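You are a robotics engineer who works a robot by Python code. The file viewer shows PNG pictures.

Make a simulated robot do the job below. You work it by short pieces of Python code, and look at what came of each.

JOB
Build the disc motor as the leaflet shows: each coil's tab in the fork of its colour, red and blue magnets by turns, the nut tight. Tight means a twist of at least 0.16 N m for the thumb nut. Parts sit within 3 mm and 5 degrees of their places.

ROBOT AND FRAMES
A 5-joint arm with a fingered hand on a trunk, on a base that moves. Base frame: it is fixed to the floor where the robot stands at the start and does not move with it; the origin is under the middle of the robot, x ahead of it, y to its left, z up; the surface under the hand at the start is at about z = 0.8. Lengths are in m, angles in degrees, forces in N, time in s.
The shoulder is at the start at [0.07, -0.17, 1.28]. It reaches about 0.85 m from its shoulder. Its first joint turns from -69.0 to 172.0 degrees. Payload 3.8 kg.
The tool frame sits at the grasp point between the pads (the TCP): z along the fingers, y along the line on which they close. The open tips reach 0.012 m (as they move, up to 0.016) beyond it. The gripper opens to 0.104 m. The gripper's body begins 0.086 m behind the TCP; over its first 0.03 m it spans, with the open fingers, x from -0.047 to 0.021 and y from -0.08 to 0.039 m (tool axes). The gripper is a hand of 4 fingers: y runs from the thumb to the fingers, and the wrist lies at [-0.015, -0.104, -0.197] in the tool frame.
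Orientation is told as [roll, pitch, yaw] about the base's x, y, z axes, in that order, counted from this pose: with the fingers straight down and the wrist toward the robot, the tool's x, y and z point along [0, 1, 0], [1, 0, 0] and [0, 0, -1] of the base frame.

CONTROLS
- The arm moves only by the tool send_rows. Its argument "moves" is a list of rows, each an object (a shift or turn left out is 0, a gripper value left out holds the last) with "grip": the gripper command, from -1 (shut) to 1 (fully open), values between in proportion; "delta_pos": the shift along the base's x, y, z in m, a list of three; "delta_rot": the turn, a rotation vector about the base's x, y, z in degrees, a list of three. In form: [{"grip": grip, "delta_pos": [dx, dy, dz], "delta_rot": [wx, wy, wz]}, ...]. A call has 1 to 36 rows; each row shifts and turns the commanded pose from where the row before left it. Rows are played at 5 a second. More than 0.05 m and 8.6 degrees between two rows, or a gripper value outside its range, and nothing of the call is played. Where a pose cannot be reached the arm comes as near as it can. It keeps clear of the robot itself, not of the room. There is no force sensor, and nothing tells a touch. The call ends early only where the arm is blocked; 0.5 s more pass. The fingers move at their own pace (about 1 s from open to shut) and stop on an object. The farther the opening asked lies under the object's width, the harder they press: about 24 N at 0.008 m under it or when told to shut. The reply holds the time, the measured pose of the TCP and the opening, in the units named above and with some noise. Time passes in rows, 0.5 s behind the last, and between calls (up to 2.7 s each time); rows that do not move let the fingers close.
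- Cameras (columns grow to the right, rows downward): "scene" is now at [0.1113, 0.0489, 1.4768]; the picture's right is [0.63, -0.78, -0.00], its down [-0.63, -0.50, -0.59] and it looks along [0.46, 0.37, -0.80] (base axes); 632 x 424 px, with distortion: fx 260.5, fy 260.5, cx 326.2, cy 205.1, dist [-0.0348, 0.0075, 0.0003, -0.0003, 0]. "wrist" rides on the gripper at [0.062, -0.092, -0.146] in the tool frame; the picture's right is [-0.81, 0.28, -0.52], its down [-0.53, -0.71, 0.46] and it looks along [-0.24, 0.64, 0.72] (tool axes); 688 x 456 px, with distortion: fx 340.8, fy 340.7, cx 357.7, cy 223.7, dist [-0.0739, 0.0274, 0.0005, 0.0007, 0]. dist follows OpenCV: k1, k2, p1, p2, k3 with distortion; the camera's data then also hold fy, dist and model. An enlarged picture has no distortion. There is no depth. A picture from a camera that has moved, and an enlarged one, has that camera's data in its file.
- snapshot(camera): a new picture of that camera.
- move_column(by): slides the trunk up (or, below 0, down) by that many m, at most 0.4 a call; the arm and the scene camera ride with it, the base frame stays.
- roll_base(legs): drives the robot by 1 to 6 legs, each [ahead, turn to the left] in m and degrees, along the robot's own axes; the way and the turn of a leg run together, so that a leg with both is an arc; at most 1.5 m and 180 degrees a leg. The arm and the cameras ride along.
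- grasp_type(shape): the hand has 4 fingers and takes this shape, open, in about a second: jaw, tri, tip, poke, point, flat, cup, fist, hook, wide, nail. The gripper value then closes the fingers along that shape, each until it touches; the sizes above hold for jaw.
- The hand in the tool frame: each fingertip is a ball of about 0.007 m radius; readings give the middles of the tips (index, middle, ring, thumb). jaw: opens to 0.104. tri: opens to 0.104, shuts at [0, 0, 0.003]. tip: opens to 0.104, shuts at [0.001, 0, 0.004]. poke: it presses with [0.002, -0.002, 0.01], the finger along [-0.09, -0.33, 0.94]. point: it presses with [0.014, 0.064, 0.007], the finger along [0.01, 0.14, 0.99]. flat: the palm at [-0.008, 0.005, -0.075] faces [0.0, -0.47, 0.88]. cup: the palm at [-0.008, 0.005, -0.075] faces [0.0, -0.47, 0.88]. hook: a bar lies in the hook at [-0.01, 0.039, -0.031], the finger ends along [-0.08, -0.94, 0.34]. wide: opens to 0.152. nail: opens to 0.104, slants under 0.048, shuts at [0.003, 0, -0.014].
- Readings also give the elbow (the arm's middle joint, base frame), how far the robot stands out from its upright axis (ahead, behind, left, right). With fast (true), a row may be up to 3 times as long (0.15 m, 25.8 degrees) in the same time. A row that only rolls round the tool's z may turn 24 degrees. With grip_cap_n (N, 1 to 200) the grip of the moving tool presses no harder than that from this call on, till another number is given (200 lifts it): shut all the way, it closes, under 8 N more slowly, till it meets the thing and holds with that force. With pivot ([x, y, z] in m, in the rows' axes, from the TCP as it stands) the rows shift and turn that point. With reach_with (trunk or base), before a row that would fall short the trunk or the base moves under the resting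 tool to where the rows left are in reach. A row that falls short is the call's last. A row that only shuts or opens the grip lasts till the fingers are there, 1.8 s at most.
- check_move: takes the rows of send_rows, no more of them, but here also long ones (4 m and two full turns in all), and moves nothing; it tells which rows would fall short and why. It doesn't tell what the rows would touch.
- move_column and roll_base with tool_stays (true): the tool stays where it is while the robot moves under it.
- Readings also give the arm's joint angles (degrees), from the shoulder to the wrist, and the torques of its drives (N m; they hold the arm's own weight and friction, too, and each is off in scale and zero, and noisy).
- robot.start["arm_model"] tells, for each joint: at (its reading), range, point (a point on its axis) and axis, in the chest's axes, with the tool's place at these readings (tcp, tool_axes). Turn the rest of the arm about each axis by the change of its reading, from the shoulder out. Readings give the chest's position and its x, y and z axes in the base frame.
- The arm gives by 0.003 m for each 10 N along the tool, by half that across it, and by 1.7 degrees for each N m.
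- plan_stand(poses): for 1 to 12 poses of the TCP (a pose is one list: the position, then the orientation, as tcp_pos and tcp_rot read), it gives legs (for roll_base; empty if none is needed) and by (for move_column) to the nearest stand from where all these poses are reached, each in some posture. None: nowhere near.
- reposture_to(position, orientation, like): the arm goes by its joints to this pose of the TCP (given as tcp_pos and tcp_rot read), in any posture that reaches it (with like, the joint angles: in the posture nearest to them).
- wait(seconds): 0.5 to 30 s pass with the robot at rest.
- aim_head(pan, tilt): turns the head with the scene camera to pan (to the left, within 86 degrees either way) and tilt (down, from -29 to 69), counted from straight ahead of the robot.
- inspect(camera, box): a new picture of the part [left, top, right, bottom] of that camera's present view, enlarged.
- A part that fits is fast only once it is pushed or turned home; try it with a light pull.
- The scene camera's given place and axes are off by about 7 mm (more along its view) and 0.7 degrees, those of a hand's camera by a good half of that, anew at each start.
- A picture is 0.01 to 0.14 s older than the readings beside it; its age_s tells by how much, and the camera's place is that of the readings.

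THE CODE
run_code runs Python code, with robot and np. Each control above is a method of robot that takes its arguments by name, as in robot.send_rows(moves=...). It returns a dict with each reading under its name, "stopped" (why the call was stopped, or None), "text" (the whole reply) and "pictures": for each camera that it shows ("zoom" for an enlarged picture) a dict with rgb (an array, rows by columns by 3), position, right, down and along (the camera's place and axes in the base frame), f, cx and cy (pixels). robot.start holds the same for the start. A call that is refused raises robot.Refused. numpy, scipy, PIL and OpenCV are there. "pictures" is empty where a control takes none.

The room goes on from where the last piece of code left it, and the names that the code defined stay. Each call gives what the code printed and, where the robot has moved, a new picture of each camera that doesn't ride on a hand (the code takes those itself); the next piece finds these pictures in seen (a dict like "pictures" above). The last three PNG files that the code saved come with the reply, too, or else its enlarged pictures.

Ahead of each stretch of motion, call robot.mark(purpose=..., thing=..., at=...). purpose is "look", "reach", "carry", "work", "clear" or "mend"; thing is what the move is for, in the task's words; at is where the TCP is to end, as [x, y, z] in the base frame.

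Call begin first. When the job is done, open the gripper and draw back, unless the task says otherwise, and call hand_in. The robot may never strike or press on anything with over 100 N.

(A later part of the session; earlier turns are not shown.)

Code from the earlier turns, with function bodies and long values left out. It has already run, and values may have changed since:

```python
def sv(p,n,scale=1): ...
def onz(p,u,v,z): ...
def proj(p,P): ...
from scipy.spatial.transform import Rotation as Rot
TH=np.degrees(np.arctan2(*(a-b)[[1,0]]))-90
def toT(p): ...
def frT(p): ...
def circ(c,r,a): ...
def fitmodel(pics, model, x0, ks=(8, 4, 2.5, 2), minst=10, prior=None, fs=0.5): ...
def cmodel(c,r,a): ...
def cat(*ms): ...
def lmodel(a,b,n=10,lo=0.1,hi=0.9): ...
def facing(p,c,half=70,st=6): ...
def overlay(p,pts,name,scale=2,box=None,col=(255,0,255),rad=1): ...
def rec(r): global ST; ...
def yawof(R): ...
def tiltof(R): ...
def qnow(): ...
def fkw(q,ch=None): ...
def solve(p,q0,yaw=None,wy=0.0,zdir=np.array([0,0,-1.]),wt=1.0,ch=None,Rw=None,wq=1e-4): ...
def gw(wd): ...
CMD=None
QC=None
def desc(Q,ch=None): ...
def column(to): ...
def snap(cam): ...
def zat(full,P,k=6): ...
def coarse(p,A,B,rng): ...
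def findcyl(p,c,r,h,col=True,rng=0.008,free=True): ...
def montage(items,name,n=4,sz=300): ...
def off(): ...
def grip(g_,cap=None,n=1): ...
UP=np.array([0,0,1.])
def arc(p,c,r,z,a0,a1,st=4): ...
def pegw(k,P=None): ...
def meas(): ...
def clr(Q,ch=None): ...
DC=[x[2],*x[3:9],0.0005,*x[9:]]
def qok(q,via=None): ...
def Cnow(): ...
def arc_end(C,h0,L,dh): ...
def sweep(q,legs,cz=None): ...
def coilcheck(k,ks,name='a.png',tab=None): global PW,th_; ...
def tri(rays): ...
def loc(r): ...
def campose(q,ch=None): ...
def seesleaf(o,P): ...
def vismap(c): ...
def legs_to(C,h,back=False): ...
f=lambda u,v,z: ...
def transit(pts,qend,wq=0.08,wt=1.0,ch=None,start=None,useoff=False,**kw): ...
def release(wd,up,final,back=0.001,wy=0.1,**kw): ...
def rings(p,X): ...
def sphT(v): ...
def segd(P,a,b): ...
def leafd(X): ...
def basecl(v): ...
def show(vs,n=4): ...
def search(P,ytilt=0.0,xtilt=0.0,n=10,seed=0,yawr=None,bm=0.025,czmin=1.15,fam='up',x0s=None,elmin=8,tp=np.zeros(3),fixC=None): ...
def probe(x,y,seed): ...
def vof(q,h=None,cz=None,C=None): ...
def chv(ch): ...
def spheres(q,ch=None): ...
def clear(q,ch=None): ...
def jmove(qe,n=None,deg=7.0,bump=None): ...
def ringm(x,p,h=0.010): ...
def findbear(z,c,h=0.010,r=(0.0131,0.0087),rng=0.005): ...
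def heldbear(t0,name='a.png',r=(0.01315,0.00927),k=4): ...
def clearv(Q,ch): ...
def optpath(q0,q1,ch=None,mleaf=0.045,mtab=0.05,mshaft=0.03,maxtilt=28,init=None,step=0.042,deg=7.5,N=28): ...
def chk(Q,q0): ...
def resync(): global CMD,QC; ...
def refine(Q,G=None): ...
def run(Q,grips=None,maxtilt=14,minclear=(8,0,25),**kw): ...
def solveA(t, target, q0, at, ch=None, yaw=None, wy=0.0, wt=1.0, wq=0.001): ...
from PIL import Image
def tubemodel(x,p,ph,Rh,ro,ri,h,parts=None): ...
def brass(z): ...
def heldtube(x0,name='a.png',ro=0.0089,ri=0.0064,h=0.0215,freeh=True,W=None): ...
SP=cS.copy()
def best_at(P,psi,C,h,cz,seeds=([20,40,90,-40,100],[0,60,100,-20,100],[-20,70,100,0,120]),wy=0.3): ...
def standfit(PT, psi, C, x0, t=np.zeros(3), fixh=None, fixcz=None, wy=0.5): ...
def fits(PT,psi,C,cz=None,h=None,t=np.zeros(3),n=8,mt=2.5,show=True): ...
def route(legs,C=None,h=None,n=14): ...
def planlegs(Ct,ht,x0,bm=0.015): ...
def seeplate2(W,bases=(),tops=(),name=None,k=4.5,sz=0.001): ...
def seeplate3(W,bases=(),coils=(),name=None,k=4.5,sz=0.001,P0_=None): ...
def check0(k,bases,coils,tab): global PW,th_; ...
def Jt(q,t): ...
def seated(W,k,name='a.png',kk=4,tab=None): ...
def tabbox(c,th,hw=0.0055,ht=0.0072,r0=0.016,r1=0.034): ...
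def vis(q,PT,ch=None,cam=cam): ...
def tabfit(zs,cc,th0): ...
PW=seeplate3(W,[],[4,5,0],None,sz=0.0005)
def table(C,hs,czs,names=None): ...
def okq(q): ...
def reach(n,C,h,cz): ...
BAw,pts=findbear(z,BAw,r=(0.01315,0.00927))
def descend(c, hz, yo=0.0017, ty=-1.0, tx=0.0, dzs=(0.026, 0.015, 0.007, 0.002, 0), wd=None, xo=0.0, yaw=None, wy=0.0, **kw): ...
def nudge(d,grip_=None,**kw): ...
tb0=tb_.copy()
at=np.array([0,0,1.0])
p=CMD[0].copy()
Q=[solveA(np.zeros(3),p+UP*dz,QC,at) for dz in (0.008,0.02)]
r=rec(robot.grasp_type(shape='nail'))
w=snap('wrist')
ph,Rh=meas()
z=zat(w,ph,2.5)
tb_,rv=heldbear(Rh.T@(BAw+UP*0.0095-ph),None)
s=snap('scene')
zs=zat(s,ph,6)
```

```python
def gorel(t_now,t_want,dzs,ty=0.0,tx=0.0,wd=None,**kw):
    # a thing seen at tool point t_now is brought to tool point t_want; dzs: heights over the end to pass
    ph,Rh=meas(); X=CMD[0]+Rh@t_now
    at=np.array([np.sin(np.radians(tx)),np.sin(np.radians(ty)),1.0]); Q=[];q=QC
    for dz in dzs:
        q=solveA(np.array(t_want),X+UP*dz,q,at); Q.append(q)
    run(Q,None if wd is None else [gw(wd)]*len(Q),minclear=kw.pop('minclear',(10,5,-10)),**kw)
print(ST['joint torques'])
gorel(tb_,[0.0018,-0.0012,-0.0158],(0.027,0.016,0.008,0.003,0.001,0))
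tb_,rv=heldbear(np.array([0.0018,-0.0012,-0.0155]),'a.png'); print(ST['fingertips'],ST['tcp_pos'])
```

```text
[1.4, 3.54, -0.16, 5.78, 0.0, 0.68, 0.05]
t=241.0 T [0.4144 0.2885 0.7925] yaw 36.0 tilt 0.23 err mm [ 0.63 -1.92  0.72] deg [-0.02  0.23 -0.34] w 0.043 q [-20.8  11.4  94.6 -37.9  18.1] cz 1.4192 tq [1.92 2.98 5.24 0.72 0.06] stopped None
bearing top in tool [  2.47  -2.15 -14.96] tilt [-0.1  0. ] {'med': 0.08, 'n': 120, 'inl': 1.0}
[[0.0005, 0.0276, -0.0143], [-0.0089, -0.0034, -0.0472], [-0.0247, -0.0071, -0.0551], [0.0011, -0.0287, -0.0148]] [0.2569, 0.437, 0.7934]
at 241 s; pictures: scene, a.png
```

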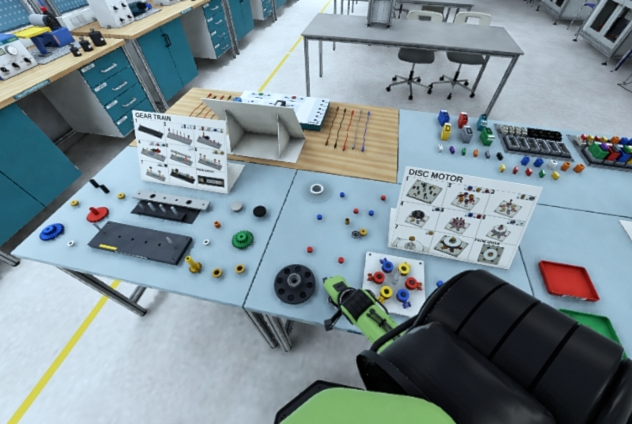

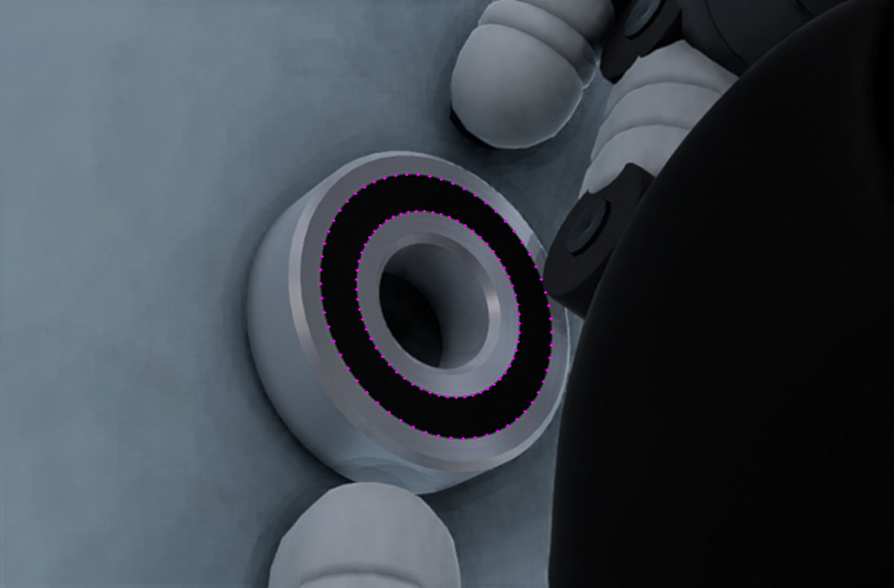

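```python
tb0=tb_.copy()
def nudge(d,grip_=None,**kw):
    at=CMD[1].T@(-UP); q=solveA(np.zeros(3),CMD[0]+np.array(d),QC,at,yaw=yawof(CMD[1]),wy=0.1); run([q],None if grip_ is None else [grip_],minclear=(5,-30,-20),**kw)
nudge(-UP*0.0012+CMD[1]@np.array([0.001,-0.001,0]))
tb_,rv=heldbear(tb_,'a.png'); print('moved mm',((tb_-tb0)*1e3).round(2),ST['fingertips'],ST['tcp_pos'])
```

```text
t=241.6 T [0.4147 0.2897 0.7931] yaw 36.5 tilt 0.18 err mm [ 2.39 -0.94  2.54] deg [ 0.17 -0.04 -0.08] w 0.0432 q [-21.   11.3  94.6 -37.4  17.6] cz 1.4192 tq [-0.07  2.37  4.63  0.44  0.09] stopped None
bearing top in tool [  1.68  -0.85 -15.78] tilt [0.1 0. ] {'med': 0.07, 'n': 117, 'inl': 0.99}
moved mm [-0.79  1.3  -0.81] [[0.0005, 0.0276, -0.0143], [-0.0089, -0.0034, -0.0472], [-0.0247, -0.0071, -0.0551], [0.0011, -0.0287, -0.0148]] [0.256, 0.4356, 0.7938]
at 242 s; pictures: scene, a.png
```

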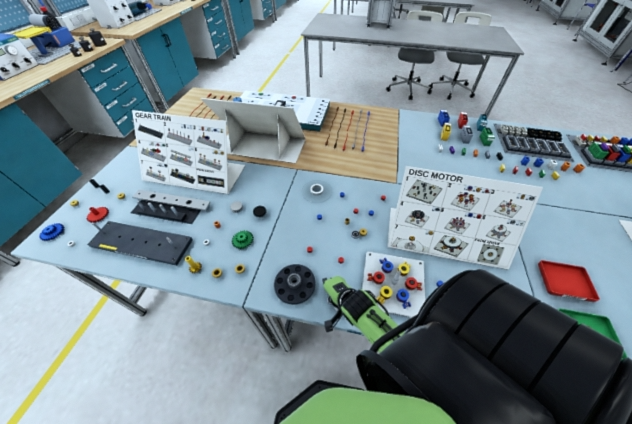

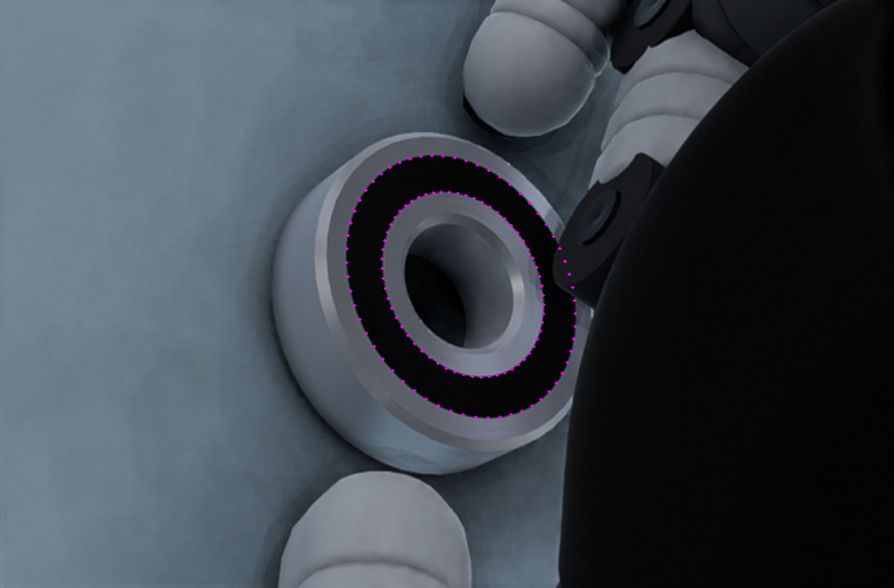

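```python
grip(-1,cap=5); print(ST['fingertips'])
tb1,rv=heldbear(tb_,None)
robot.mark(purpose="carry",thing="bearing",at=[float(x) for x in PW+UP*0.06])
p=CMD[0].copy(); Q=[];q=QC
for dz in (0.005,0.013,0.021,0.029):
    q=solve(p+UP*dz,q); Q.append(q)
run(Q,minclear=(10,5,-10)); print(ST['fingertips'])
tb_,rv=heldbear(tb1,'a.png')
```

```text
t=243.1 T [0.4144 0.2896 0.7927] yaw 36.5 tilt 0.19 err mm [ 2.09 -1.02  2.12] deg [ 0.18 -0.03 -0.09] w 0.0275 q [-21.   11.3  94.5 -37.3  17.6] cz 1.4192 tq [0.47 3.25 5.13 0.51 0.06] stopped None
tips [[0.0016, 0.02, -0.0148], [-0.0093, -0.0035, -0.0536], [0.0022, -0.0226, -0.015]]
[[0.0016, 0.02, -0.0148], [-0.0093, -0.0035, -0.0536], [-0.0253, -0.0067, -0.0601], [0.0022, -0.0226, -0.015]]
bearing top in tool [  1.78  -0.76 -16.27] tilt [0.1 0.1] {'med': 0.07, 'n': 114, 'inl': 0.97}
t=244.5 T [0.4133 0.2899 0.8206] yaw 35.9 tilt 0.12 err mm [ 0.88 -0.81  1.17] deg [ 0.08  0.08 -0.08] w 0.0264 q [-22.6  12.2 101.5 -42.9  19. ] cz 1.4192 tq [1.57 2.86 5.5  0.8  0.05] stopped None
[[0.002, 0.0195, -0.0133], [-0.0081, -0.0032, -0.0574], [-0.0252, -0.0051, -0.0639], [0.0022, -0.0226, -0.015]]
bearing top in tool [  1.83  -0.13 -15.46] tilt [-1.   1.4] {'med': 0.07, 'n': 120, 'inl': 0.97}
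at 244 s; pictures: scene, a.png
```

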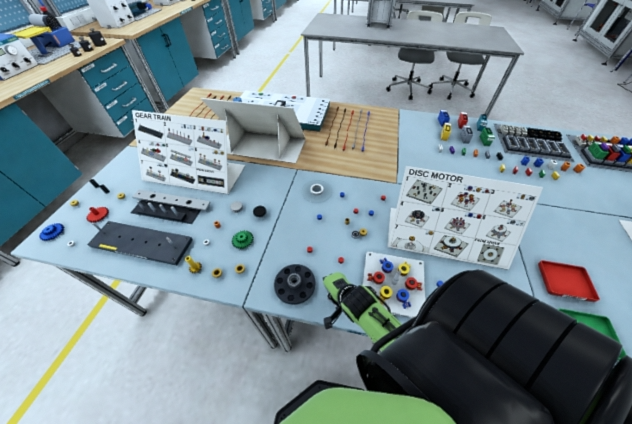

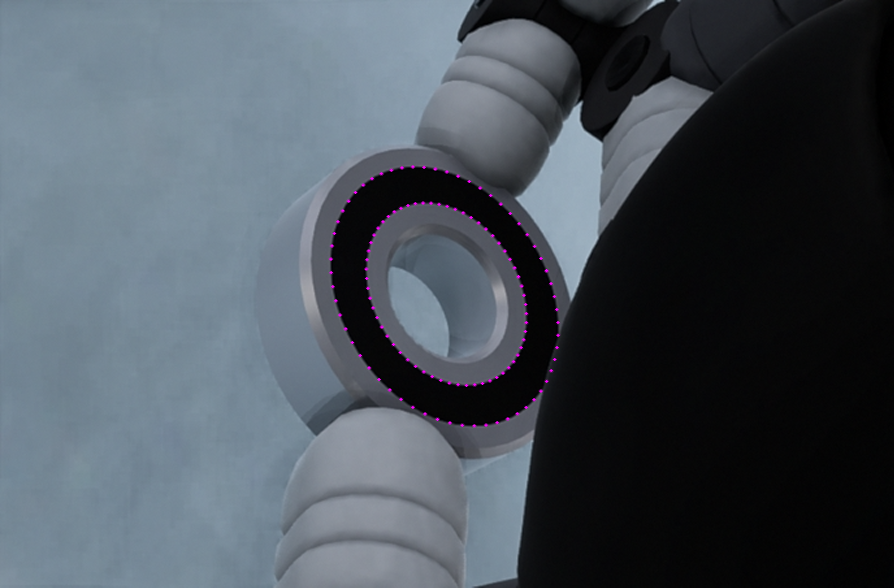

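```python
def heldaxis(rv):
    # tool vector along the held part's axis, pointing down
    ph,Rh=meas(); return Rh.T@(Rot.from_rotvec([rv[0],rv[1],0]).as_matrix()@(-UP))
at=heldaxis(rv); print(np.degrees(at[:2]))
tf=tb_+at*0.010
SH=frT(np.array([0.5052,0.103,0.8135]))
for dz in (0.102,0.086,0.07,0.06,0.05):
    q=solveA(tf,SH+UP*dz,[-40,50,108,-45,78],at,wq=0.02); p,R=fkw(q); print(dz,q.round(1),round(yawof(R)-TH,1),'axis %.2f'%np.degrees(np.arccos(min(1,-(R@at)[2]))))
qe=solveA(tf,SH+UP*0.102,[-40,50,108,-45,78],at,wq=0.02)
Q=transit([frT(np.array([0.425,0.265,0.875])),frT(np.array([0.48,0.16,0.917]))],qe,wq=0.3,step=0.035,acc=0.008)
for q in Q:
    p,R=fkw(q); print(q.round(0),toT(p).round(3),round(yawof(R)-TH),round(tiltof(R),1),clr([q]))
```

```text
[-0.07804529 -1.71940827]
0.102 [-40.1  51.6 114.5 -61.9  91.3] -5.9 axis 1.94
0.086 [-49.2  61.9 102.7 -17.6  67.4] 39.5 axis 0.09
0.07 [-44.8  54.5 102.5 -25.8  67.7] 29.0 axis 0.07
0.06 [-42.7  51.1 101.3 -27.7  66.5] 25.8 axis 0.06
0.05 [-40.8  48.3  99.6 -28.3  64.9] 23.9 axis 0.05
[-23.  13. 103. -44.  20.] [0.414 0.288 0.825] 35 0.1 [231. 150.  41.]
[-24.  14. 105. -46.  23.] [0.416 0.283 0.837] 34 0.4 [228. 144.  53.]
[-26.  17. 110. -49.  27.] [0.421 0.272 0.856] 32 0.8 [224. 136.  72.]
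[-28.  22. 114. -52.  35.] [0.431 0.253 0.876] 29 1.0 [212. 122.  92.]
[-30.  29. 116. -54.  45.] [0.446 0.225 0.891] 24 1.0 [192. 101. 107.]
[-33.  36. 118. -55.  56.] [0.461 0.196 0.903] 19 0.7 [173.  74. 119.]
[-36.  43. 118. -57.  68.] [0.476 0.166 0.912] 12 0.5 [157.  48. 128.]
[-38.  48. 117. -59.  78.] [0.489 0.139 0.914] 5 0.6 [147.  22. 130.]
[-39.  50. 116. -61.  85.] [0.498 0.119 0.912] -1 0.6 [140.  13. 129.]
[-40.  51. 115. -62.  90.] [0.503 0.107 0.911] -4 0.4 [134.  17. 127.]
[-40.  52. 115. -62.  91.] [0.505 0.101 0.91 ] -6 0.2 [132.  15. 126.]
at 244 s; pictures: none, as the robot has not moved
```

```python
qe=solveA(tf,SH+UP*0.099,[-47,58,106,-25,70],at,wq=0.03); p,R=fkw(qe); print(qe.round(1),round(yawof(R)-TH,1),'axis %.2f'%np.degrees(np.arccos(min(1,-(R@at)[2]))))
Q=transit([frT(np.array([0.425,0.265,0.875])),frT(np.array([0.478,0.16,0.918]))],qe,wq=0.3,step=0.035,acc=0.008)
for q in Q:
    p,R=fkw(q); print(q.round(0),toT(p).round(3),round(yawof(R)-TH),round(tiltof(R),1),clr([q]))
assert np.abs(np.diff(np.vstack([QC,Q]),axis=0)).max()<16
run(Q,minclear=(30,-5,20)); print(ST['fingertips'])
tb_,rv=heldbear(tb_,'a.png')
w=snap('wrist'); Image.fromarray(w['rgb']).save('w.png')
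z=zat(w,SH+UP*0.06,3); sv(z,'b.png',1.4)
```

```text
[-53.1  69.3 100.6  -6.1  64.2] 53.2 axis 0.08
[-23.  13. 103. -43.  20.] [0.414 0.288 0.825] 36 0.2 [231. 150.  41.]
[-24.  14. 105. -45.  22.] [0.416 0.283 0.837] 35 0.8 [229. 145.  53.]
[-26.  17. 109. -46.  26.] [0.421 0.272 0.856] 34 1.8 [226. 137.  71.]
[-29.  23. 114. -47.  32.] [0.431 0.253 0.876] 33 3.0 [216. 123.  90.]
[-33.  31. 116. -44.  40.] [0.445 0.225 0.891] 32 4.5 [199. 103. 104.]
[-39.  41. 116. -37.  49.] [0.46  0.196 0.903] 35 5.8 [184.  85. 115.]
[-45.  54. 113. -26.  56.] [0.475 0.166 0.912] 43 5.9 [169.  53. 124.]
[-50.  63. 108. -17.  61.] [0.488 0.139 0.913] 49 4.0 [154.  25. 126.]
[-52.  67. 105. -12.  63.] [0.498 0.12  0.91 ] 51 2.4 [141.  12. 125.]
[-53.  69. 102.  -9.  65.] [0.504 0.108 0.908] 52 1.5 [134.  12. 123.]
[-53.  69. 101.  -6.  64.] [0.507 0.102 0.907] 53 1.6 [132.  15. 122.]
t=246.9 T [0.506  0.1002 0.9069] yaw 52.8 tilt 1.28 err mm [-0.56 -1.95  0.1 ] deg [-0.25  0.28 -0.37] w 0.0263 q [-53.2  69.5 100.7  -6.4  64.5] cz 1.4191 tq [0.48 8.9  2.22 0.35 0.09] stopped None
[[0.002, 0.0195, -0.0133], [-0.0081, -0.0032, -0.0574], [-0.0252, -0.0051, -0.0639], [0.0022, -0.0226, -0.015]]
bearing top in tool [  1.57  -0.2  -15.33] tilt [-0.3  0.3] {'med': 0.09, 'n': 118, 'inl': 0.98}
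at 247 s; pictures: scene, a.png, w.png, b.png
```

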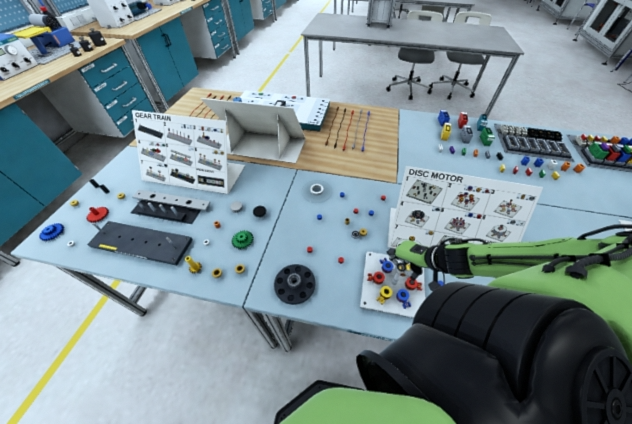

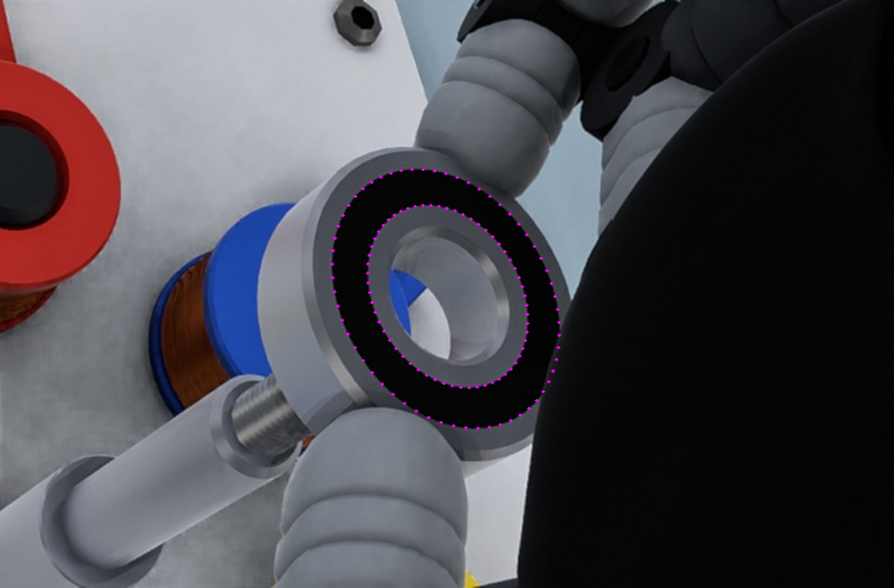

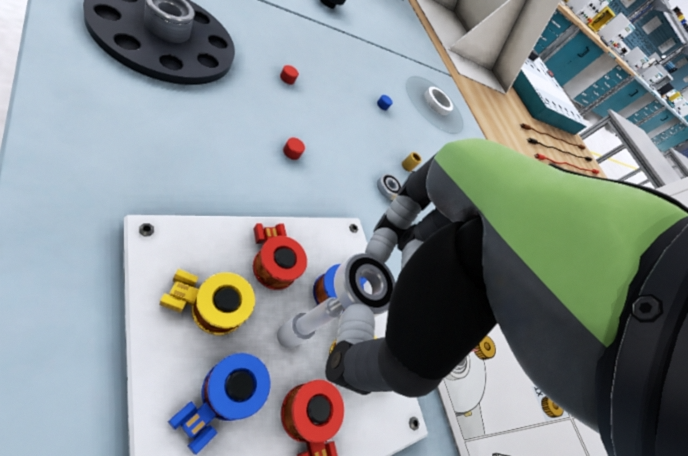

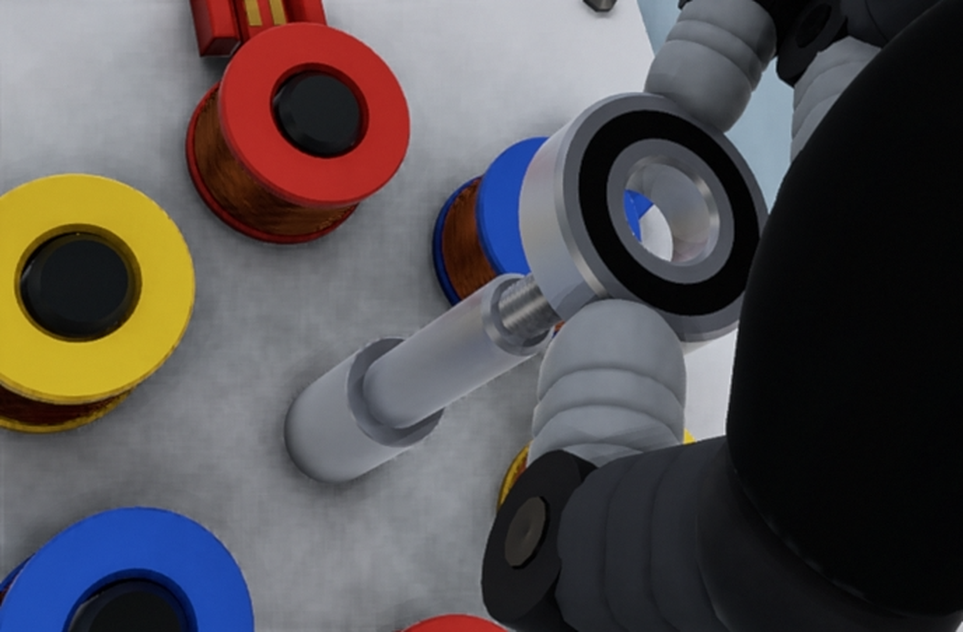

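```python
RB=(0.0130,0.00917)
def seeplate4(W,coils,name=None,k=4.5,P0_=None,sz=0.002,extra=None):
    pics=[]; P_=PW if P0_ is None else P0_
    for j in coils:
        z=zat(W,pegw(j,P_)+UP*0.012,k)
        if z is not None: z['it']=j; pics.append(z)
    def m(x,p):
        cc=pegw(p['it'],x[:3]); A,B=cat(arc(p,cc,DC[0],DC[1],95,265,5),arc(p,cc,DC[0],0.0005,-75,75,5)); return A+cc,B+cc
    x,info=fitmodel(pics,m,P_,ks=(14,8,4,3),prior=lambda x:np.array([(x[2]-0.813)/sz]),fs=2)
    print('plate',toT(x).round(4),info)
    if name: montage([(p,m(x,p)[0]) for p in pics],name,4,300)
    return x
def shaftm(c,p,parts=((0.009,0.002,0.026),(0.006,0.034,0.067))):
    ms=[]; d=p['position']-c; f=np.arctan2(d[1],d[0]); D=np.hypot(d[0],d[1])
    for r,z0,z1 in parts:
        an=np.arccos(r/D)
        for s in (1,-1):
            e=c+r*np.array([np.cos(f+s*an),np.sin(f+s*an),0]); ms.append(lmodel(e+UP*z0,e+UP*z1,14))
    return cat(*ms)
PW=seeplate4(w,[2,3,4,5],'a.png')
z=zat(w,PW+UP*0.045,4)
m=lambda x,p: cat(shaftm(np.r_[x[:2],PW[2]],p),cmodel(np.r_[x[:2],PW[2]],0.009,facing(p,PW,80,5)))
x,info=fitmodel(z,m,PW[:2],ks=(8,4,3)); SHm=np.r_[x,PW[2]]; print('shaft',toT(SHm).round(4),info)
overlay(z,np.vstack([m(x,z)[0],circ(SHm+UP*0.028,0.009,np.arange(0,360,8.)),circ(SHm+UP*0.07,0.005,np.arange(0,360,12.))]),'b.png',1.4)
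tb_,rv=heldbear(tb_,None,r=RB); at=heldaxis(rv); tf=tb_+at*0.010
ph,Rh=meas(); print('foot - plate',(toT(ph+Rh@tf-PW)*1e3).round(2),'foot - shaft',(toT(ph+Rh@tf-SHm)*1e3).round(2))
```

```text
plate [0.5043 0.0997 0.8139] {'med': 1.32, 'n': 256, 'inl': 0.4}
shaft [0.5046 0.0997 0.8139] {'med': 0.24, 'n': 89, 'inl': 0.88}
bearing top in tool [  2.25  -1.21 -16.8 ] tilt [-0.3  0.3] {'med': 0.1, 'n': 118, 'inl': 0.98}
foot - plate [-0.98  0.49 99.73] foot - shaft [-1.37  0.5  99.73]
at 247 s; pictures: a.png, b.png
```

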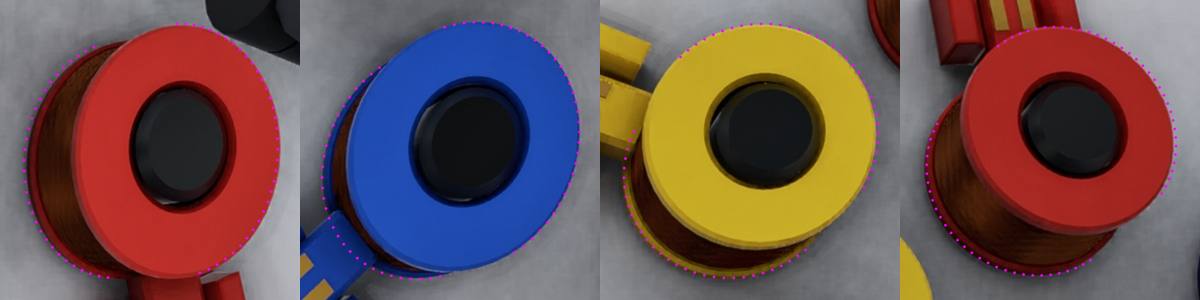

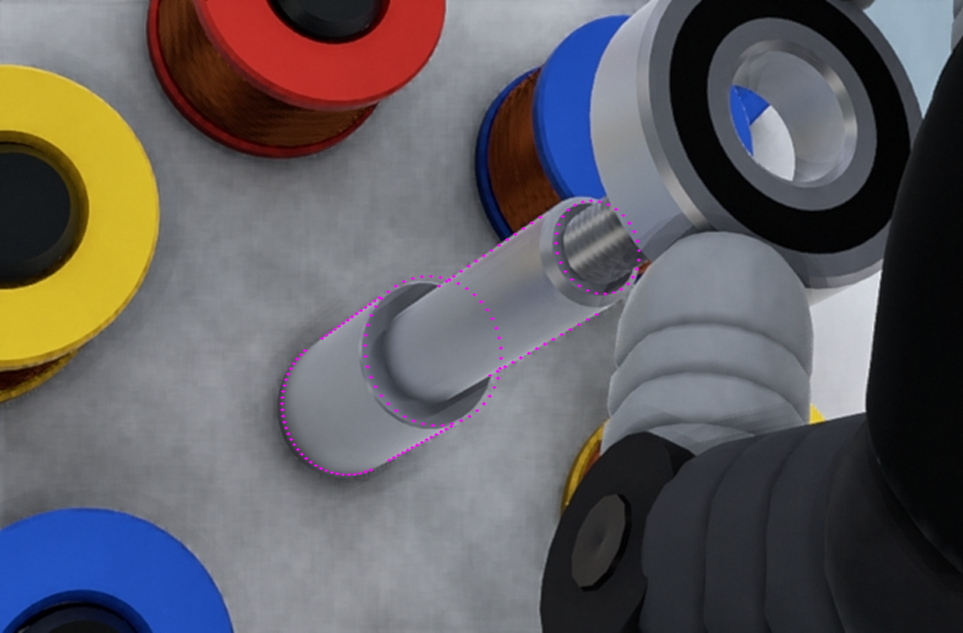

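```python
def insA(t,at,e,dzs,wq=0.05,**kw):
    seat=CMD[0]+CMD[1]@t-e; Q=[];q=QC
    for dz in dzs:
        q=solveA(t,seat+UP*dz,q,at,wq=wq,**kw); Q.append(q); p,R=fkw(q); print('  ',dz,q.round(1),'yaw %.1f axis %.2f'%(yawof(R)-TH,np.degrees(np.arccos(min(1,-(R@at)[2])))))
    return np.array(Q)
e=ph+Rh@tf-(PW+SHm)/2
robot.mark(purpose="work",thing="bearing",at=[float(x) for x in PW+UP*0.05])
Q=insA(tf,at,e,[0.096,0.091,0.085,0.079,0.0745],wq=0.1)
run(Q,minclear=(30,-30,20))
def bearcheck(coils=(2,3,4,5),name='a.png'):
    global PW,tb_,at,tf,SHm
    w=snap('wrist'); PW=seeplate4(w,coils)
    z=zat(w,PW+UP*0.02,4); m=lambda x,p: cat(shaftm(np.r_[x[:2],PW[2]],p,((0.009,0.002,0.024),)),cmodel(np.r_[x[:2],PW[2]],0.009,facing(p,PW,80,5)))
    x,info=fitmodel(z,m,PW[:2],ks=(8,4,3)); SHm=np.r_[x,PW[2]]
    tb_,rv=heldbear(tb_,name,r=RB); at=heldaxis(rv); tf=tb_+at*0.010
    ph,Rh=meas(); print('foot - plate',(toT(ph+Rh@tf-PW)*1e3).round(2),'foot - shaft',(toT(ph+Rh@tf-SHm)*1e3).round(2)); return ph+Rh@tf-(PW+SHm)/2
e=bearcheck()
```

```text
0.096 [-52.   67.3 100.9  -8.7  64.9] yaw 49.6 axis 0.14
   0.091 [-50.6  64.6 101.5 -12.5  65.9] yaw 45.0 axis 0.24
   0.085 [-48.9  61.4 102.  -16.7  66.7] yaw 39.8 axis 0.30
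   0.079 [-47.2  58.5 102.2 -20.5  67.2] yaw 35.2 axis 0.28
   0.0745 [-45.9  56.4 102.2 -23.   67.4] yaw 32.0 axis 0.19
t=248.5 T [0.5091 0.1    0.8819] yaw 32.0 tilt 1.99 err mm [-0.08 -1.86 -2.09] deg [-0.01 -0.12  0.01] w 0.0267 q [-45.7  56.  101.9 -22.8  66.9] cz 1.4215 tq [-0.01  9.35  3.    0.41  0.01] stopped None
plate [0.5058 0.1013 0.8137] {'med': 1.1, 'n': 227, 'inl': 0.47}
bearing top in tool [  2.42  -2.11 -16.89] tilt [ 1.5 -3. ] {'med': 0.09, 'n': 116, 'inl': 0.98}
foot - plate [ 0.28 -0.44 75.06] foot - shaft [ 0.49 -0.19 75.06]
at 248 s; pictures: scene, a.png
```

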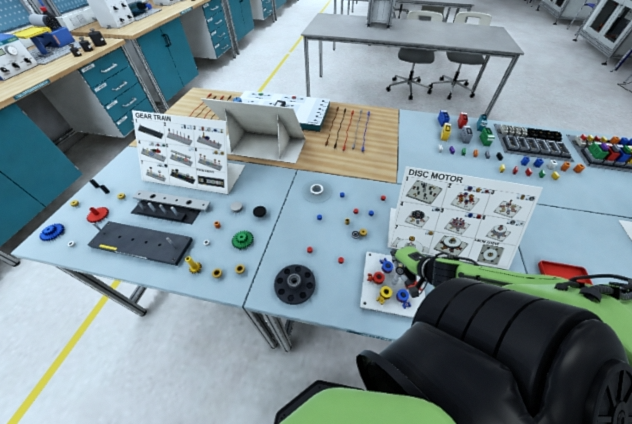

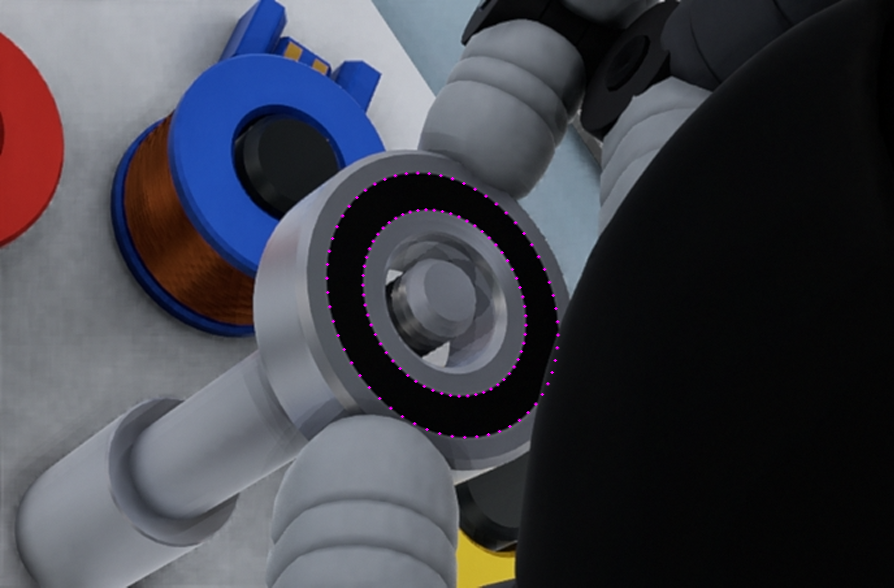

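```python
print(np.degrees(at[:2]),ST['fingertips'])
for f,wq in ((1,0.1),(0.6,0.1)):
    a_=at*f+(CMD[1].T@(-UP))*(1-f)
    Q=insA(tf,a_/np.linalg.norm(a_),e,[0.073,0.071,0.068,0.064,0.060,0.056],wq=wq)
    print([round(float(np.degrees(np.arccos(-(fkw(q)[1]@at)[2]))),1) for q in Q])
```

```text
[-0.31693959  1.32184811] [[0.0026, 0.0197, -0.0137], [-0.0081, -0.0032, -0.0574], [-0.0252, -0.0051, -0.0639], [0.0022, -0.0231, -0.0148]]
   0.073 [-43.3  52.9 105.  -35.3  73.9] yaw 18.9 axis 1.58
   0.071 [-41.4  50.6 105.9 -41.6  76.8] yaw 11.9 axis 0.92
   0.068 [-39.9  48.8 105.9 -45.2  78.1] yaw 7.6 axis 0.51
   0.064 [-38.8  47.3 105.4 -46.8  78.3] yaw 5.3 axis 0.22
   0.06 [-38.   46.3 104.6 -47.2  77.9] yaw 4.4 axis 0.04
   0.056 [-37.5  45.5 103.8 -46.7  77.1] yaw 4.4 axis 0.06
[1.6, 0.9, 0.5, 0.2, 0.0, 0.1]
   0.073 [-44.2  54.  104.  -30.8  71.3] yaw 23.8 axis 0.85
   0.071 [-43.1  52.5 104.5 -34.5  72.9] yaw 19.6 axis 0.43
   0.068 [-42.1  51.1 104.3 -36.5  73.3] yaw 17.2 axis 0.21
   0.064 [-41.2  49.8 103.8 -37.4  72.9] yaw 15.7 axis 0.09
   0.06 [-40.4  48.7 103.1 -37.7  72.3] yaw 14.9 axis 0.02
   0.056 [-39.8  47.8 102.3 -37.6  71.6] yaw 14.5 axis 0.02
[2.1, 1.7, 1.5, 1.4, 1.3, 1.3]
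at 248 s; pictures: none, as the robot has not moved
```

```python
Q=insA(tf,a_/np.linalg.norm(a_),e,[0.0745,0.0735,0.072,0.070,0.068,0.065,0.061,0.057],wq=0.15)
run(Q,minclear=(30,-40,20)); print(ST['fingertips'])
e=bearcheck((3,4,5))
```

```text
0.0745 [-45.1  55.1 103.5 -28.1  70.2] yaw 26.8 axis 1.17
   0.0735 [-44.3  54.1 104.1 -31.2  71.7] yaw 23.4 axis 0.79
   0.072 [-43.5  53.1 104.4 -33.4  72.5] yaw 21.0 axis 0.55
   0.07 [-42.8  52.1 104.4 -34.9  72.9] yaw 19.1 axis 0.39
   0.068 [-42.2  51.3 104.3 -36.1  73. ] yaw 17.7 axis 0.27
   0.065 [-41.5  50.2 103.9 -36.8  72.8] yaw 16.5 axis 0.17
   0.061 [-40.7  49.1 103.2 -37.3  72.3] yaw 15.4 axis 0.09
   0.057 [-40.   48.  102.5 -37.5  71.7] yaw 14.8 axis 0.03
t=250.5 T [0.5064 0.0997 0.8638] yaw 14.6 tilt 0.46 err mm [-1.67 -1.58 -2.28] deg [ 0.17  0.14 -0.19] w 0.0263 q [-39.8  47.8 102.2 -37.3  71.7] cz 1.4215 tq [0.11 9.39 3.23 0.3  0.02] stopped None
[[0.0027, 0.0194, -0.0135], [-0.0081, -0.0032, -0.0574], [-0.0252, -0.0051, -0.0639], [0.0022, -0.0231, -0.0148]]
plate [0.5041 0.102  0.8129] {'med': 0.8, 'n': 179, 'inl': 0.65}
bearing top in tool [  2.67  -1.99 -16.65] tilt [ 2. -0.] {'med': 0.08, 'n': 111, 'inl': 0.93}
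foot - plate [-0.24  0.03 57.54] foot - shaft [-0.18  0.32 57.54]
at 250 s; pictures: scene, a.png
```

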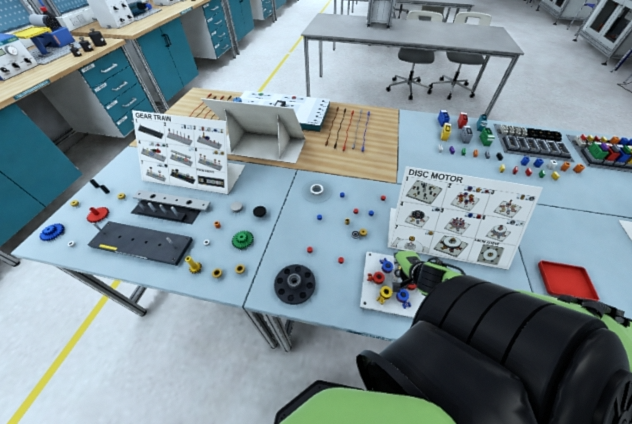

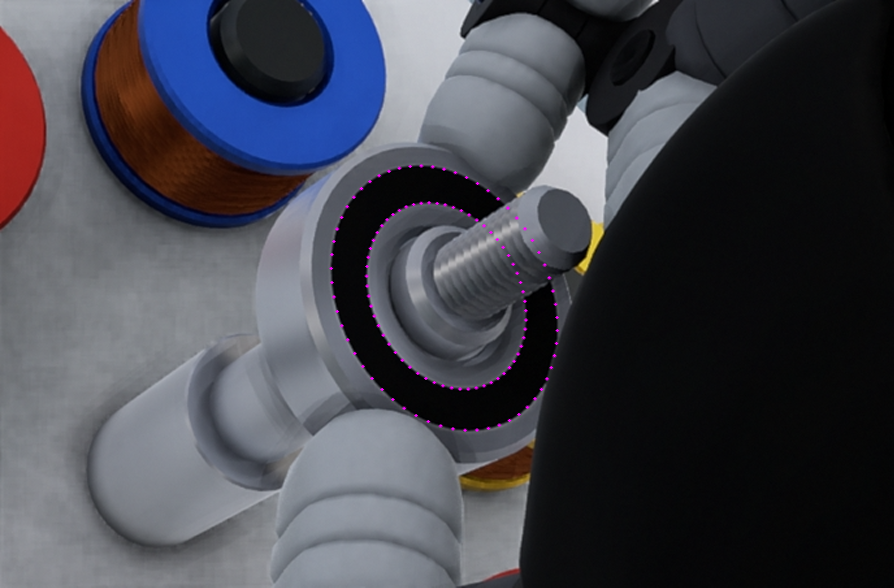

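```python
robot.mark(purpose="clear",thing="bearing",at=[float(x) for x in np.array(ST['tcp_pos'])+UP*0.05])
grip(gw(0.043)); 
p=CMD[0].copy(); Q=[];q=QC
for dz in (0.006,0.018,0.033,0.046,0.052):
    q=solve(p+UP*dz,q,wq=0.15); Q.append(q)
desc(np.array(Q))
run(Q,minclear=(30,-40,20))
w=snap('wrist'); PW=seeplate4(w,(3,4,5,0))
z=zat(w,PW+UP*0.035,4)
def bearat(z,hh):
    m=lambda x,p: cat(*[cmodel(PW+np.array([x[0],x[1],x[2]]),r,facing(p,PW,140,5)) for r in RB])
    d,_=coarse(z,*m([0,0,hh],z),40); c1=onz(z,*(proj(z,PW+UP*hh)+d),PW[2]+hh)-PW
    x,info=fitmodel(z,m,[0,0,hh],ks=(20,10,5,3),prior=lambda x:np.array([x[0],x[1]])/0.0001); print('bearing top over plate',(x*1e3).round(2),info); return m(x,z)[0]
overlay(z,bearat(z,0.038),'a.png',1.4)
```

```text
t=251.8 T [0.5065 0.0996 0.8638] yaw 14.6 tilt 0.47 err mm [-1.54 -1.74 -2.2 ] deg [ 0.17  0.15 -0.17] w 0.0421 q [-39.9  47.9 102.2 -37.2  71.7] cz 1.4215 tq [-0.52  9.23  3.51  0.3   0.1 ] stopped None
tips [[0.0011, 0.0279, -0.013], [-0.0088, -0.0042, -0.0476], [0.0012, -0.0294, -0.0154]]
[0.5081 0.1013 0.872 ] yaw 15.8 tilt 0.0 [-41.   49.5 103.7 -37.7  72.4]
[0.5081 0.1013 0.884 ] yaw 17.4 tilt 0.1 [-43.1  52.9 105.9 -37.6  74.8]
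[0.5081 0.1013 0.899 ] yaw 19.3 tilt 0.4 [-46.1  57.8 108.5 -37.6  78.7]
[0.5081 0.1013 0.912 ] yaw 18.0 tilt 1.0 [-48.3  61.9 111.2 -40.1  84.2]
[0.5081 0.1013 0.918 ] yaw 14.5 tilt 1.0 [-48.6  62.8 112.9 -43.7  87.9]
t=253.4 T [0.5097 0.1009 0.9161] yaw 14.2 tilt 0.87 err mm [ 1.59 -0.43 -1.98] deg [-0.02 -0.19 -0.38] w 0.0421 q [-48.2  62.3 112.5 -43.7  87.5] cz 1.4215 tq [0.68 8.43 2.98 0.1  0.04] stopped None
plate [0.5057 0.1038 0.8137] {'med': 0.52, 'n': 257, 'inl': 0.78}
bearing top over plate [-0.42 -0.46 39.04] {'med': 0.06, 'n': 115, 'inl': 0.97}
at 253 s; pictures: scene, a.png
```

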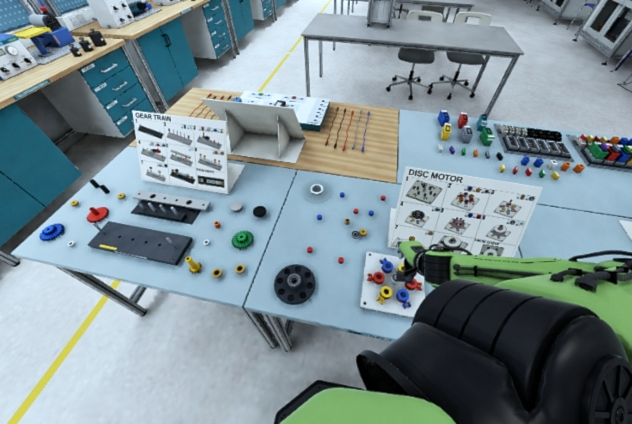

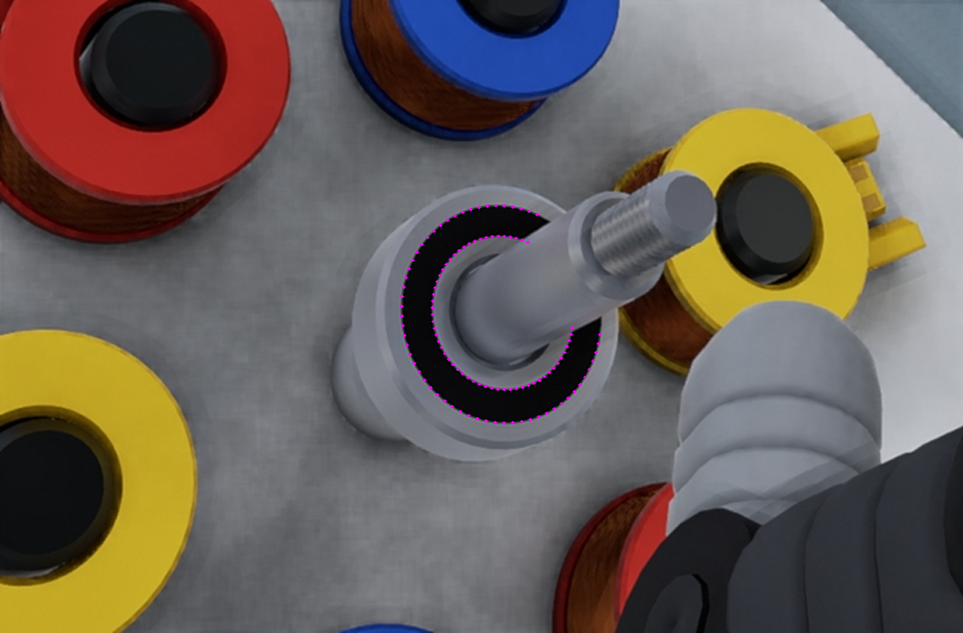

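```python
robot.mark(purpose="reach",thing="brass spacer",at=[float(x) for x in SP+UP*0.018])
qpre=solve(SP+UP*0.06,[26,24,45,-42,38]); print(qpre.round(1))
Q=transit([frT(np.array([0.60,0.20,0.915]))],qpre,wq=0.3)
for q in Q:
    p,R=fkw(q); print(q.round(0),toT(p).round(3),round(yawof(R)-TH),round(tiltof(R),1),clr([q]))
print(np.abs(np.diff(np.vstack([QC,Q]),axis=0)).max())
assert np.abs(np.diff(np.vstack([QC,Q]),axis=0)).max()<20
run(Q,minclear=(30,0,20))
r=rec(robot.grasp_type(shape='tri')); print(r['fingertips'])
w=snap('wrist'); Image.fromarray(w['rgb']).save('w.png')
z=zat(w,SP+UP*0.01,5); SP,rS,hS,info=findcyl(z,SP,0.0089,0.020); print(toT(SP),rS,hS,{k:v for k,v in info.items() if k!='pts'}); overlay(z,info['pts'],'a.png',1)
```

```text
[ 23.8  25.   48.9 -44.9  40. ]
[-47.  62. 113. -44.  87.] [0.512 0.105 0.918] 14 0.3 [127.  15. 134.]
[-44.  59. 111. -43.  83.] [0.523 0.118 0.918] 15 1.6 [119.   6. 133.]
[-37.  53. 109. -46.  77.] [0.542 0.138 0.917] 12 4.2 [104.  18. 130.]
[-28.  46. 107. -53.  72.] [0.565 0.162 0.916] 6 5.4 [ 89.  49. 128.]
[-19.  40. 103. -59.  67.] [0.587 0.185 0.915] 2 5.1 [ 76.  79. 127.]
[-11.  36.  97. -62.  62.] [0.611 0.207 0.909] -1 4.1 [ 66. 106. 122.]
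[ -3.  33.  89. -61.  58.] [0.635 0.226 0.899] -2 2.9 [ 64. 129. 113.]
[  4.  30.  80. -59.  53.] [0.66  0.245 0.888] -2 1.8 [ 73. 153. 103.]
[ 11.  28.  70. -55.  48.] [0.684 0.263 0.877] -1 0.9 [ 90. 174.  93.]
[ 18.  26.  59. -50.  44.] [0.705 0.279 0.868] 1 0.3 [100. 180.  84.]
[ 22.  25.  52. -46.  41.] [0.718 0.288 0.862] 2 0.0 [107. 186.  78.]
[ 24.  25.  49. -45.  40.] [0.722 0.291 0.86 ] 2 0.0 [110. 189.  76.]
10.538992374365662
t=256.1 T [0.721  0.2908 0.8581] yaw 1.8 tilt 0.33 err mm [-1.17 -0.87 -1.87] deg [ 0.04  0.33 -0.31] w 0.0421 q [ 24.1  25.   48.6 -45.2  40.1] cz 1.4215 tq [11.17  8.44  5.3   0.61  0.06] stopped None
[[0.0079, 0.0582, 0.0022], [-0.009, 0.0533, 0.0045], [-0.025, -0.007, -0.0561], [0.001, -0.0575, 0.002]]
[0.72116455 0.29026881 0.80005576] 0.008918238175901283 0.02009088496890669 {'med': 0.07, 'n': 68, 'inl': 1.0}
at 259 s; pictures: scene, w.png, a.png
```

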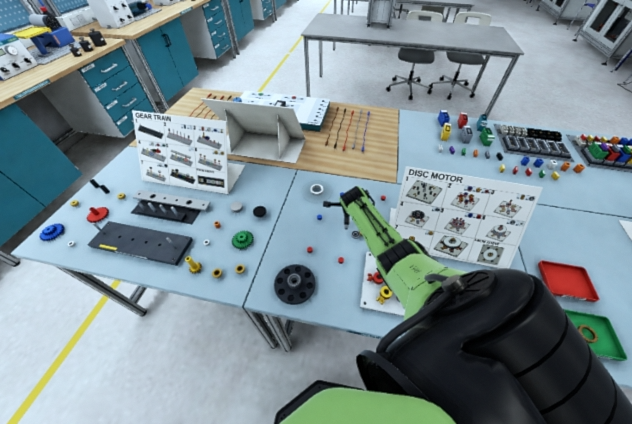

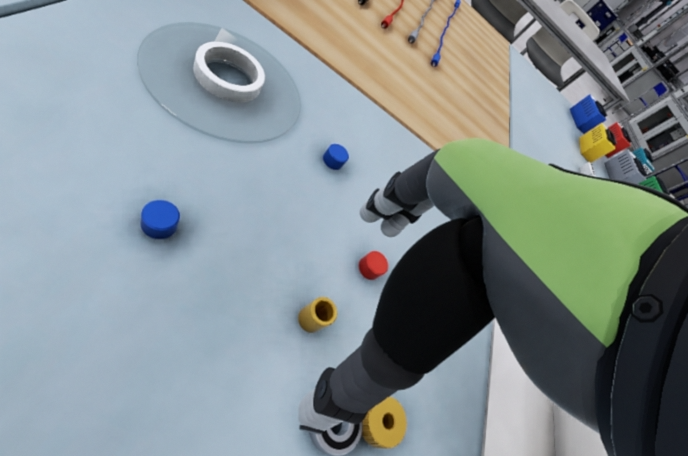

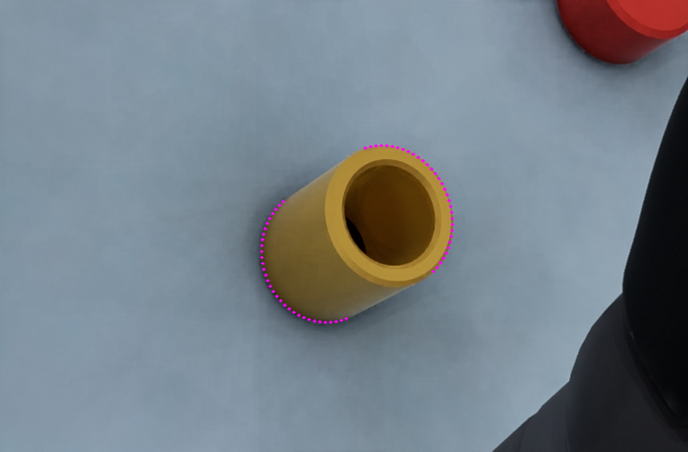

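```python
Wcov=w
descend(SP,0.0175,yo=0.0018,ty=0.0,dzs=(0.038,0.031,0.022,0.012,0.005,0.001,0),wd=0.030)
grip(-1,cap=8)
xt=heldtube([0,-0.0018,-0.0025,0,0],'a.png',ri=0.00635,h=0.020,freeh=False)
```

```text
t=263.8 T [0.7217 0.2895 0.8173] yaw 5.8 tilt 0.08 err mm [-2.55 -3.02 -0.7 ] deg [-0.01  0.07 -0.  ] w 0.0297 q [ 31.4  23.2  27.  -28.6  33.8] cz 1.4215 tq [12.63  7.42  4.81  0.55  0.07] stopped None
t=265.1 T [0.7217 0.2894 0.8175] yaw 5.8 tilt 0.10 err mm [-2.55 -3.15 -0.53] deg [-0.02  0.09 -0.05] w 0.0082 q [ 31.4  23.2  27.1 -28.6  33.9] cz 1.4215 tq [12.2   7.77  4.83  0.66  0.05] stopped None
tips [[0.0094, 0.011, 0.0048], [-0.009, 0.0126, 0.0041], [-0.0005, -0.0134, 0.0032]]
top [-11.49  15.49  23.61] axis deg [4.7 5.9] ri 8.86 h 20.00 {'med': 0.86, 'n': 87, 'inl': 0.56}
at 265 s; pictures: scene, a.png
```

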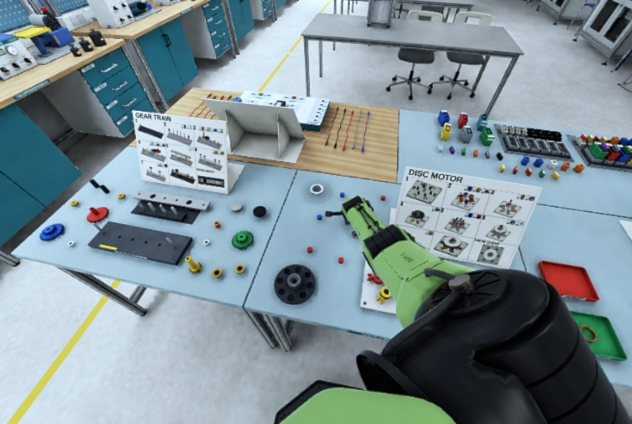

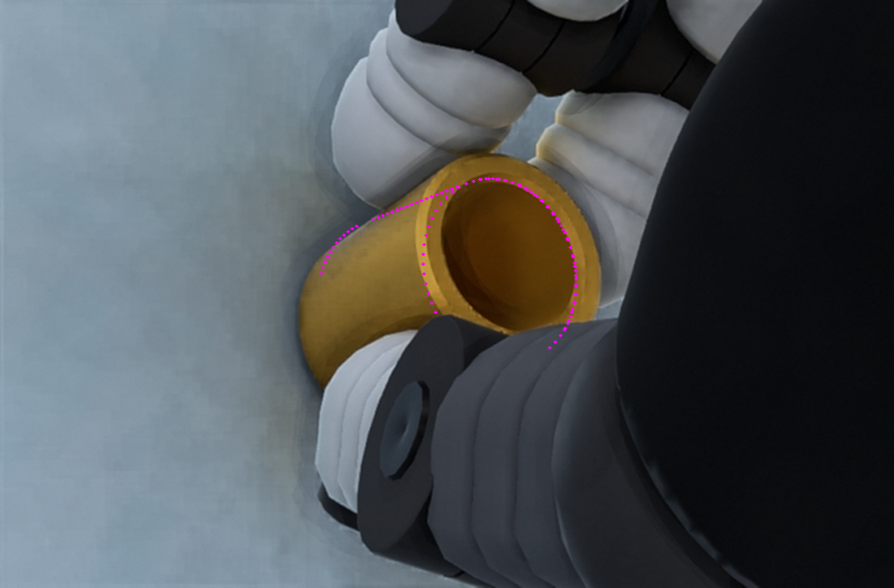

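```python
def heldtube(x0,name='a.png',ro=0.0089,ri=0.00635,h=0.020,W=None,sz=0.0005):
    W=W or snap('wrist'); ph,Rh=meas(); z=zat(W,ph+Rh@np.array([0,0,0.006]),5); x0=np.array(x0[:5],float)
    from scipy.ndimage import binary_dilation
    A,B=tubemodel(x0,z,ph,Rh,ro,ri,h); d,_=coarse(z,A[:95],B[:95],25); top=ph+Rh@x0[:3]; x0[:3]=Rh.T@(onz(z,*(proj(z,top)+d),top[2])-ph)
    uv=proj(z,tubemodel(x0,z,ph,Rh,ro,ri,h)[0]).round().astype(int)
    keep=binary_dilation(brass(z),iterations=7)[np.clip(uv[:,1],0,455),np.clip(uv[:,0],0,687)]
    def m(x,p):
        A,B=tubemodel(x,p,ph,Rh,ro,ri,h); return A[keep],B[keep]
    x,info=fitmodel(z,m,x0,ks=(8,5,3,2),prior=lambda x:np.array([(x[2]-x0[2])/sz*2]))
    print('top',(x[:3]*1e3).round(2),'axis deg',np.degrees(np.arctan(x[3:5]*30)).round(1),info)
    if name: overlay(z,m(x,z)[0],name,1.3)
    return x
robot.mark(purpose="carry",thing="brass spacer",at=[float(x) for x in PW+UP*0.056])
column(1.462); print(ST['fingertips'])
xt=heldtube([0,-0.001,-0.003,0,0],'a.png')
at=np.r_[xt[3:5]*30,1]; at/=np.linalg.norm(at); tf=xt[:3]+at*0.020
SH=frT(np.array([0.5052,0.103,0.8135]))
for f in (0,0.5,1):
    a_=at*f+np.array([0,0,1])*(1-f); qe=solveA(tf,SH+UP*0.099,[-42,50,106,-40,75],a_,wq=0.03); p,R=fkw(qe); print(f,qe.round(1),round(yawof(R)-TH,1),'axis %.2f'%np.degrees(np.arccos(min(1,-(R@at)[2]))))
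```

```text
cz [-0.0833, 0.1844, 1.4597] None t 266.2
[[0.0094, 0.011, 0.0048], [-0.009, 0.0126, 0.0041], [-0.0248, -0.0048, -0.0647], [-0.0005, -0.0134, 0.0032]]
top [ 0.19  0.3  -3.58] axis deg [-1.5 -1.2] {'med': 0.17, 'n': 129, 'inl': 0.86}
0 [-44.6  54.8 107.4 -36.9  75.2] 19.7 axis 1.96
0.5 [-46.4  57.  105.6 -29.6  73.1] 26.2 axis 1.05
1 [-47.5  58.5 103.9 -23.7  71.3] 31.1 axis 0.15
at 266 s; pictures: scene, a.png
```

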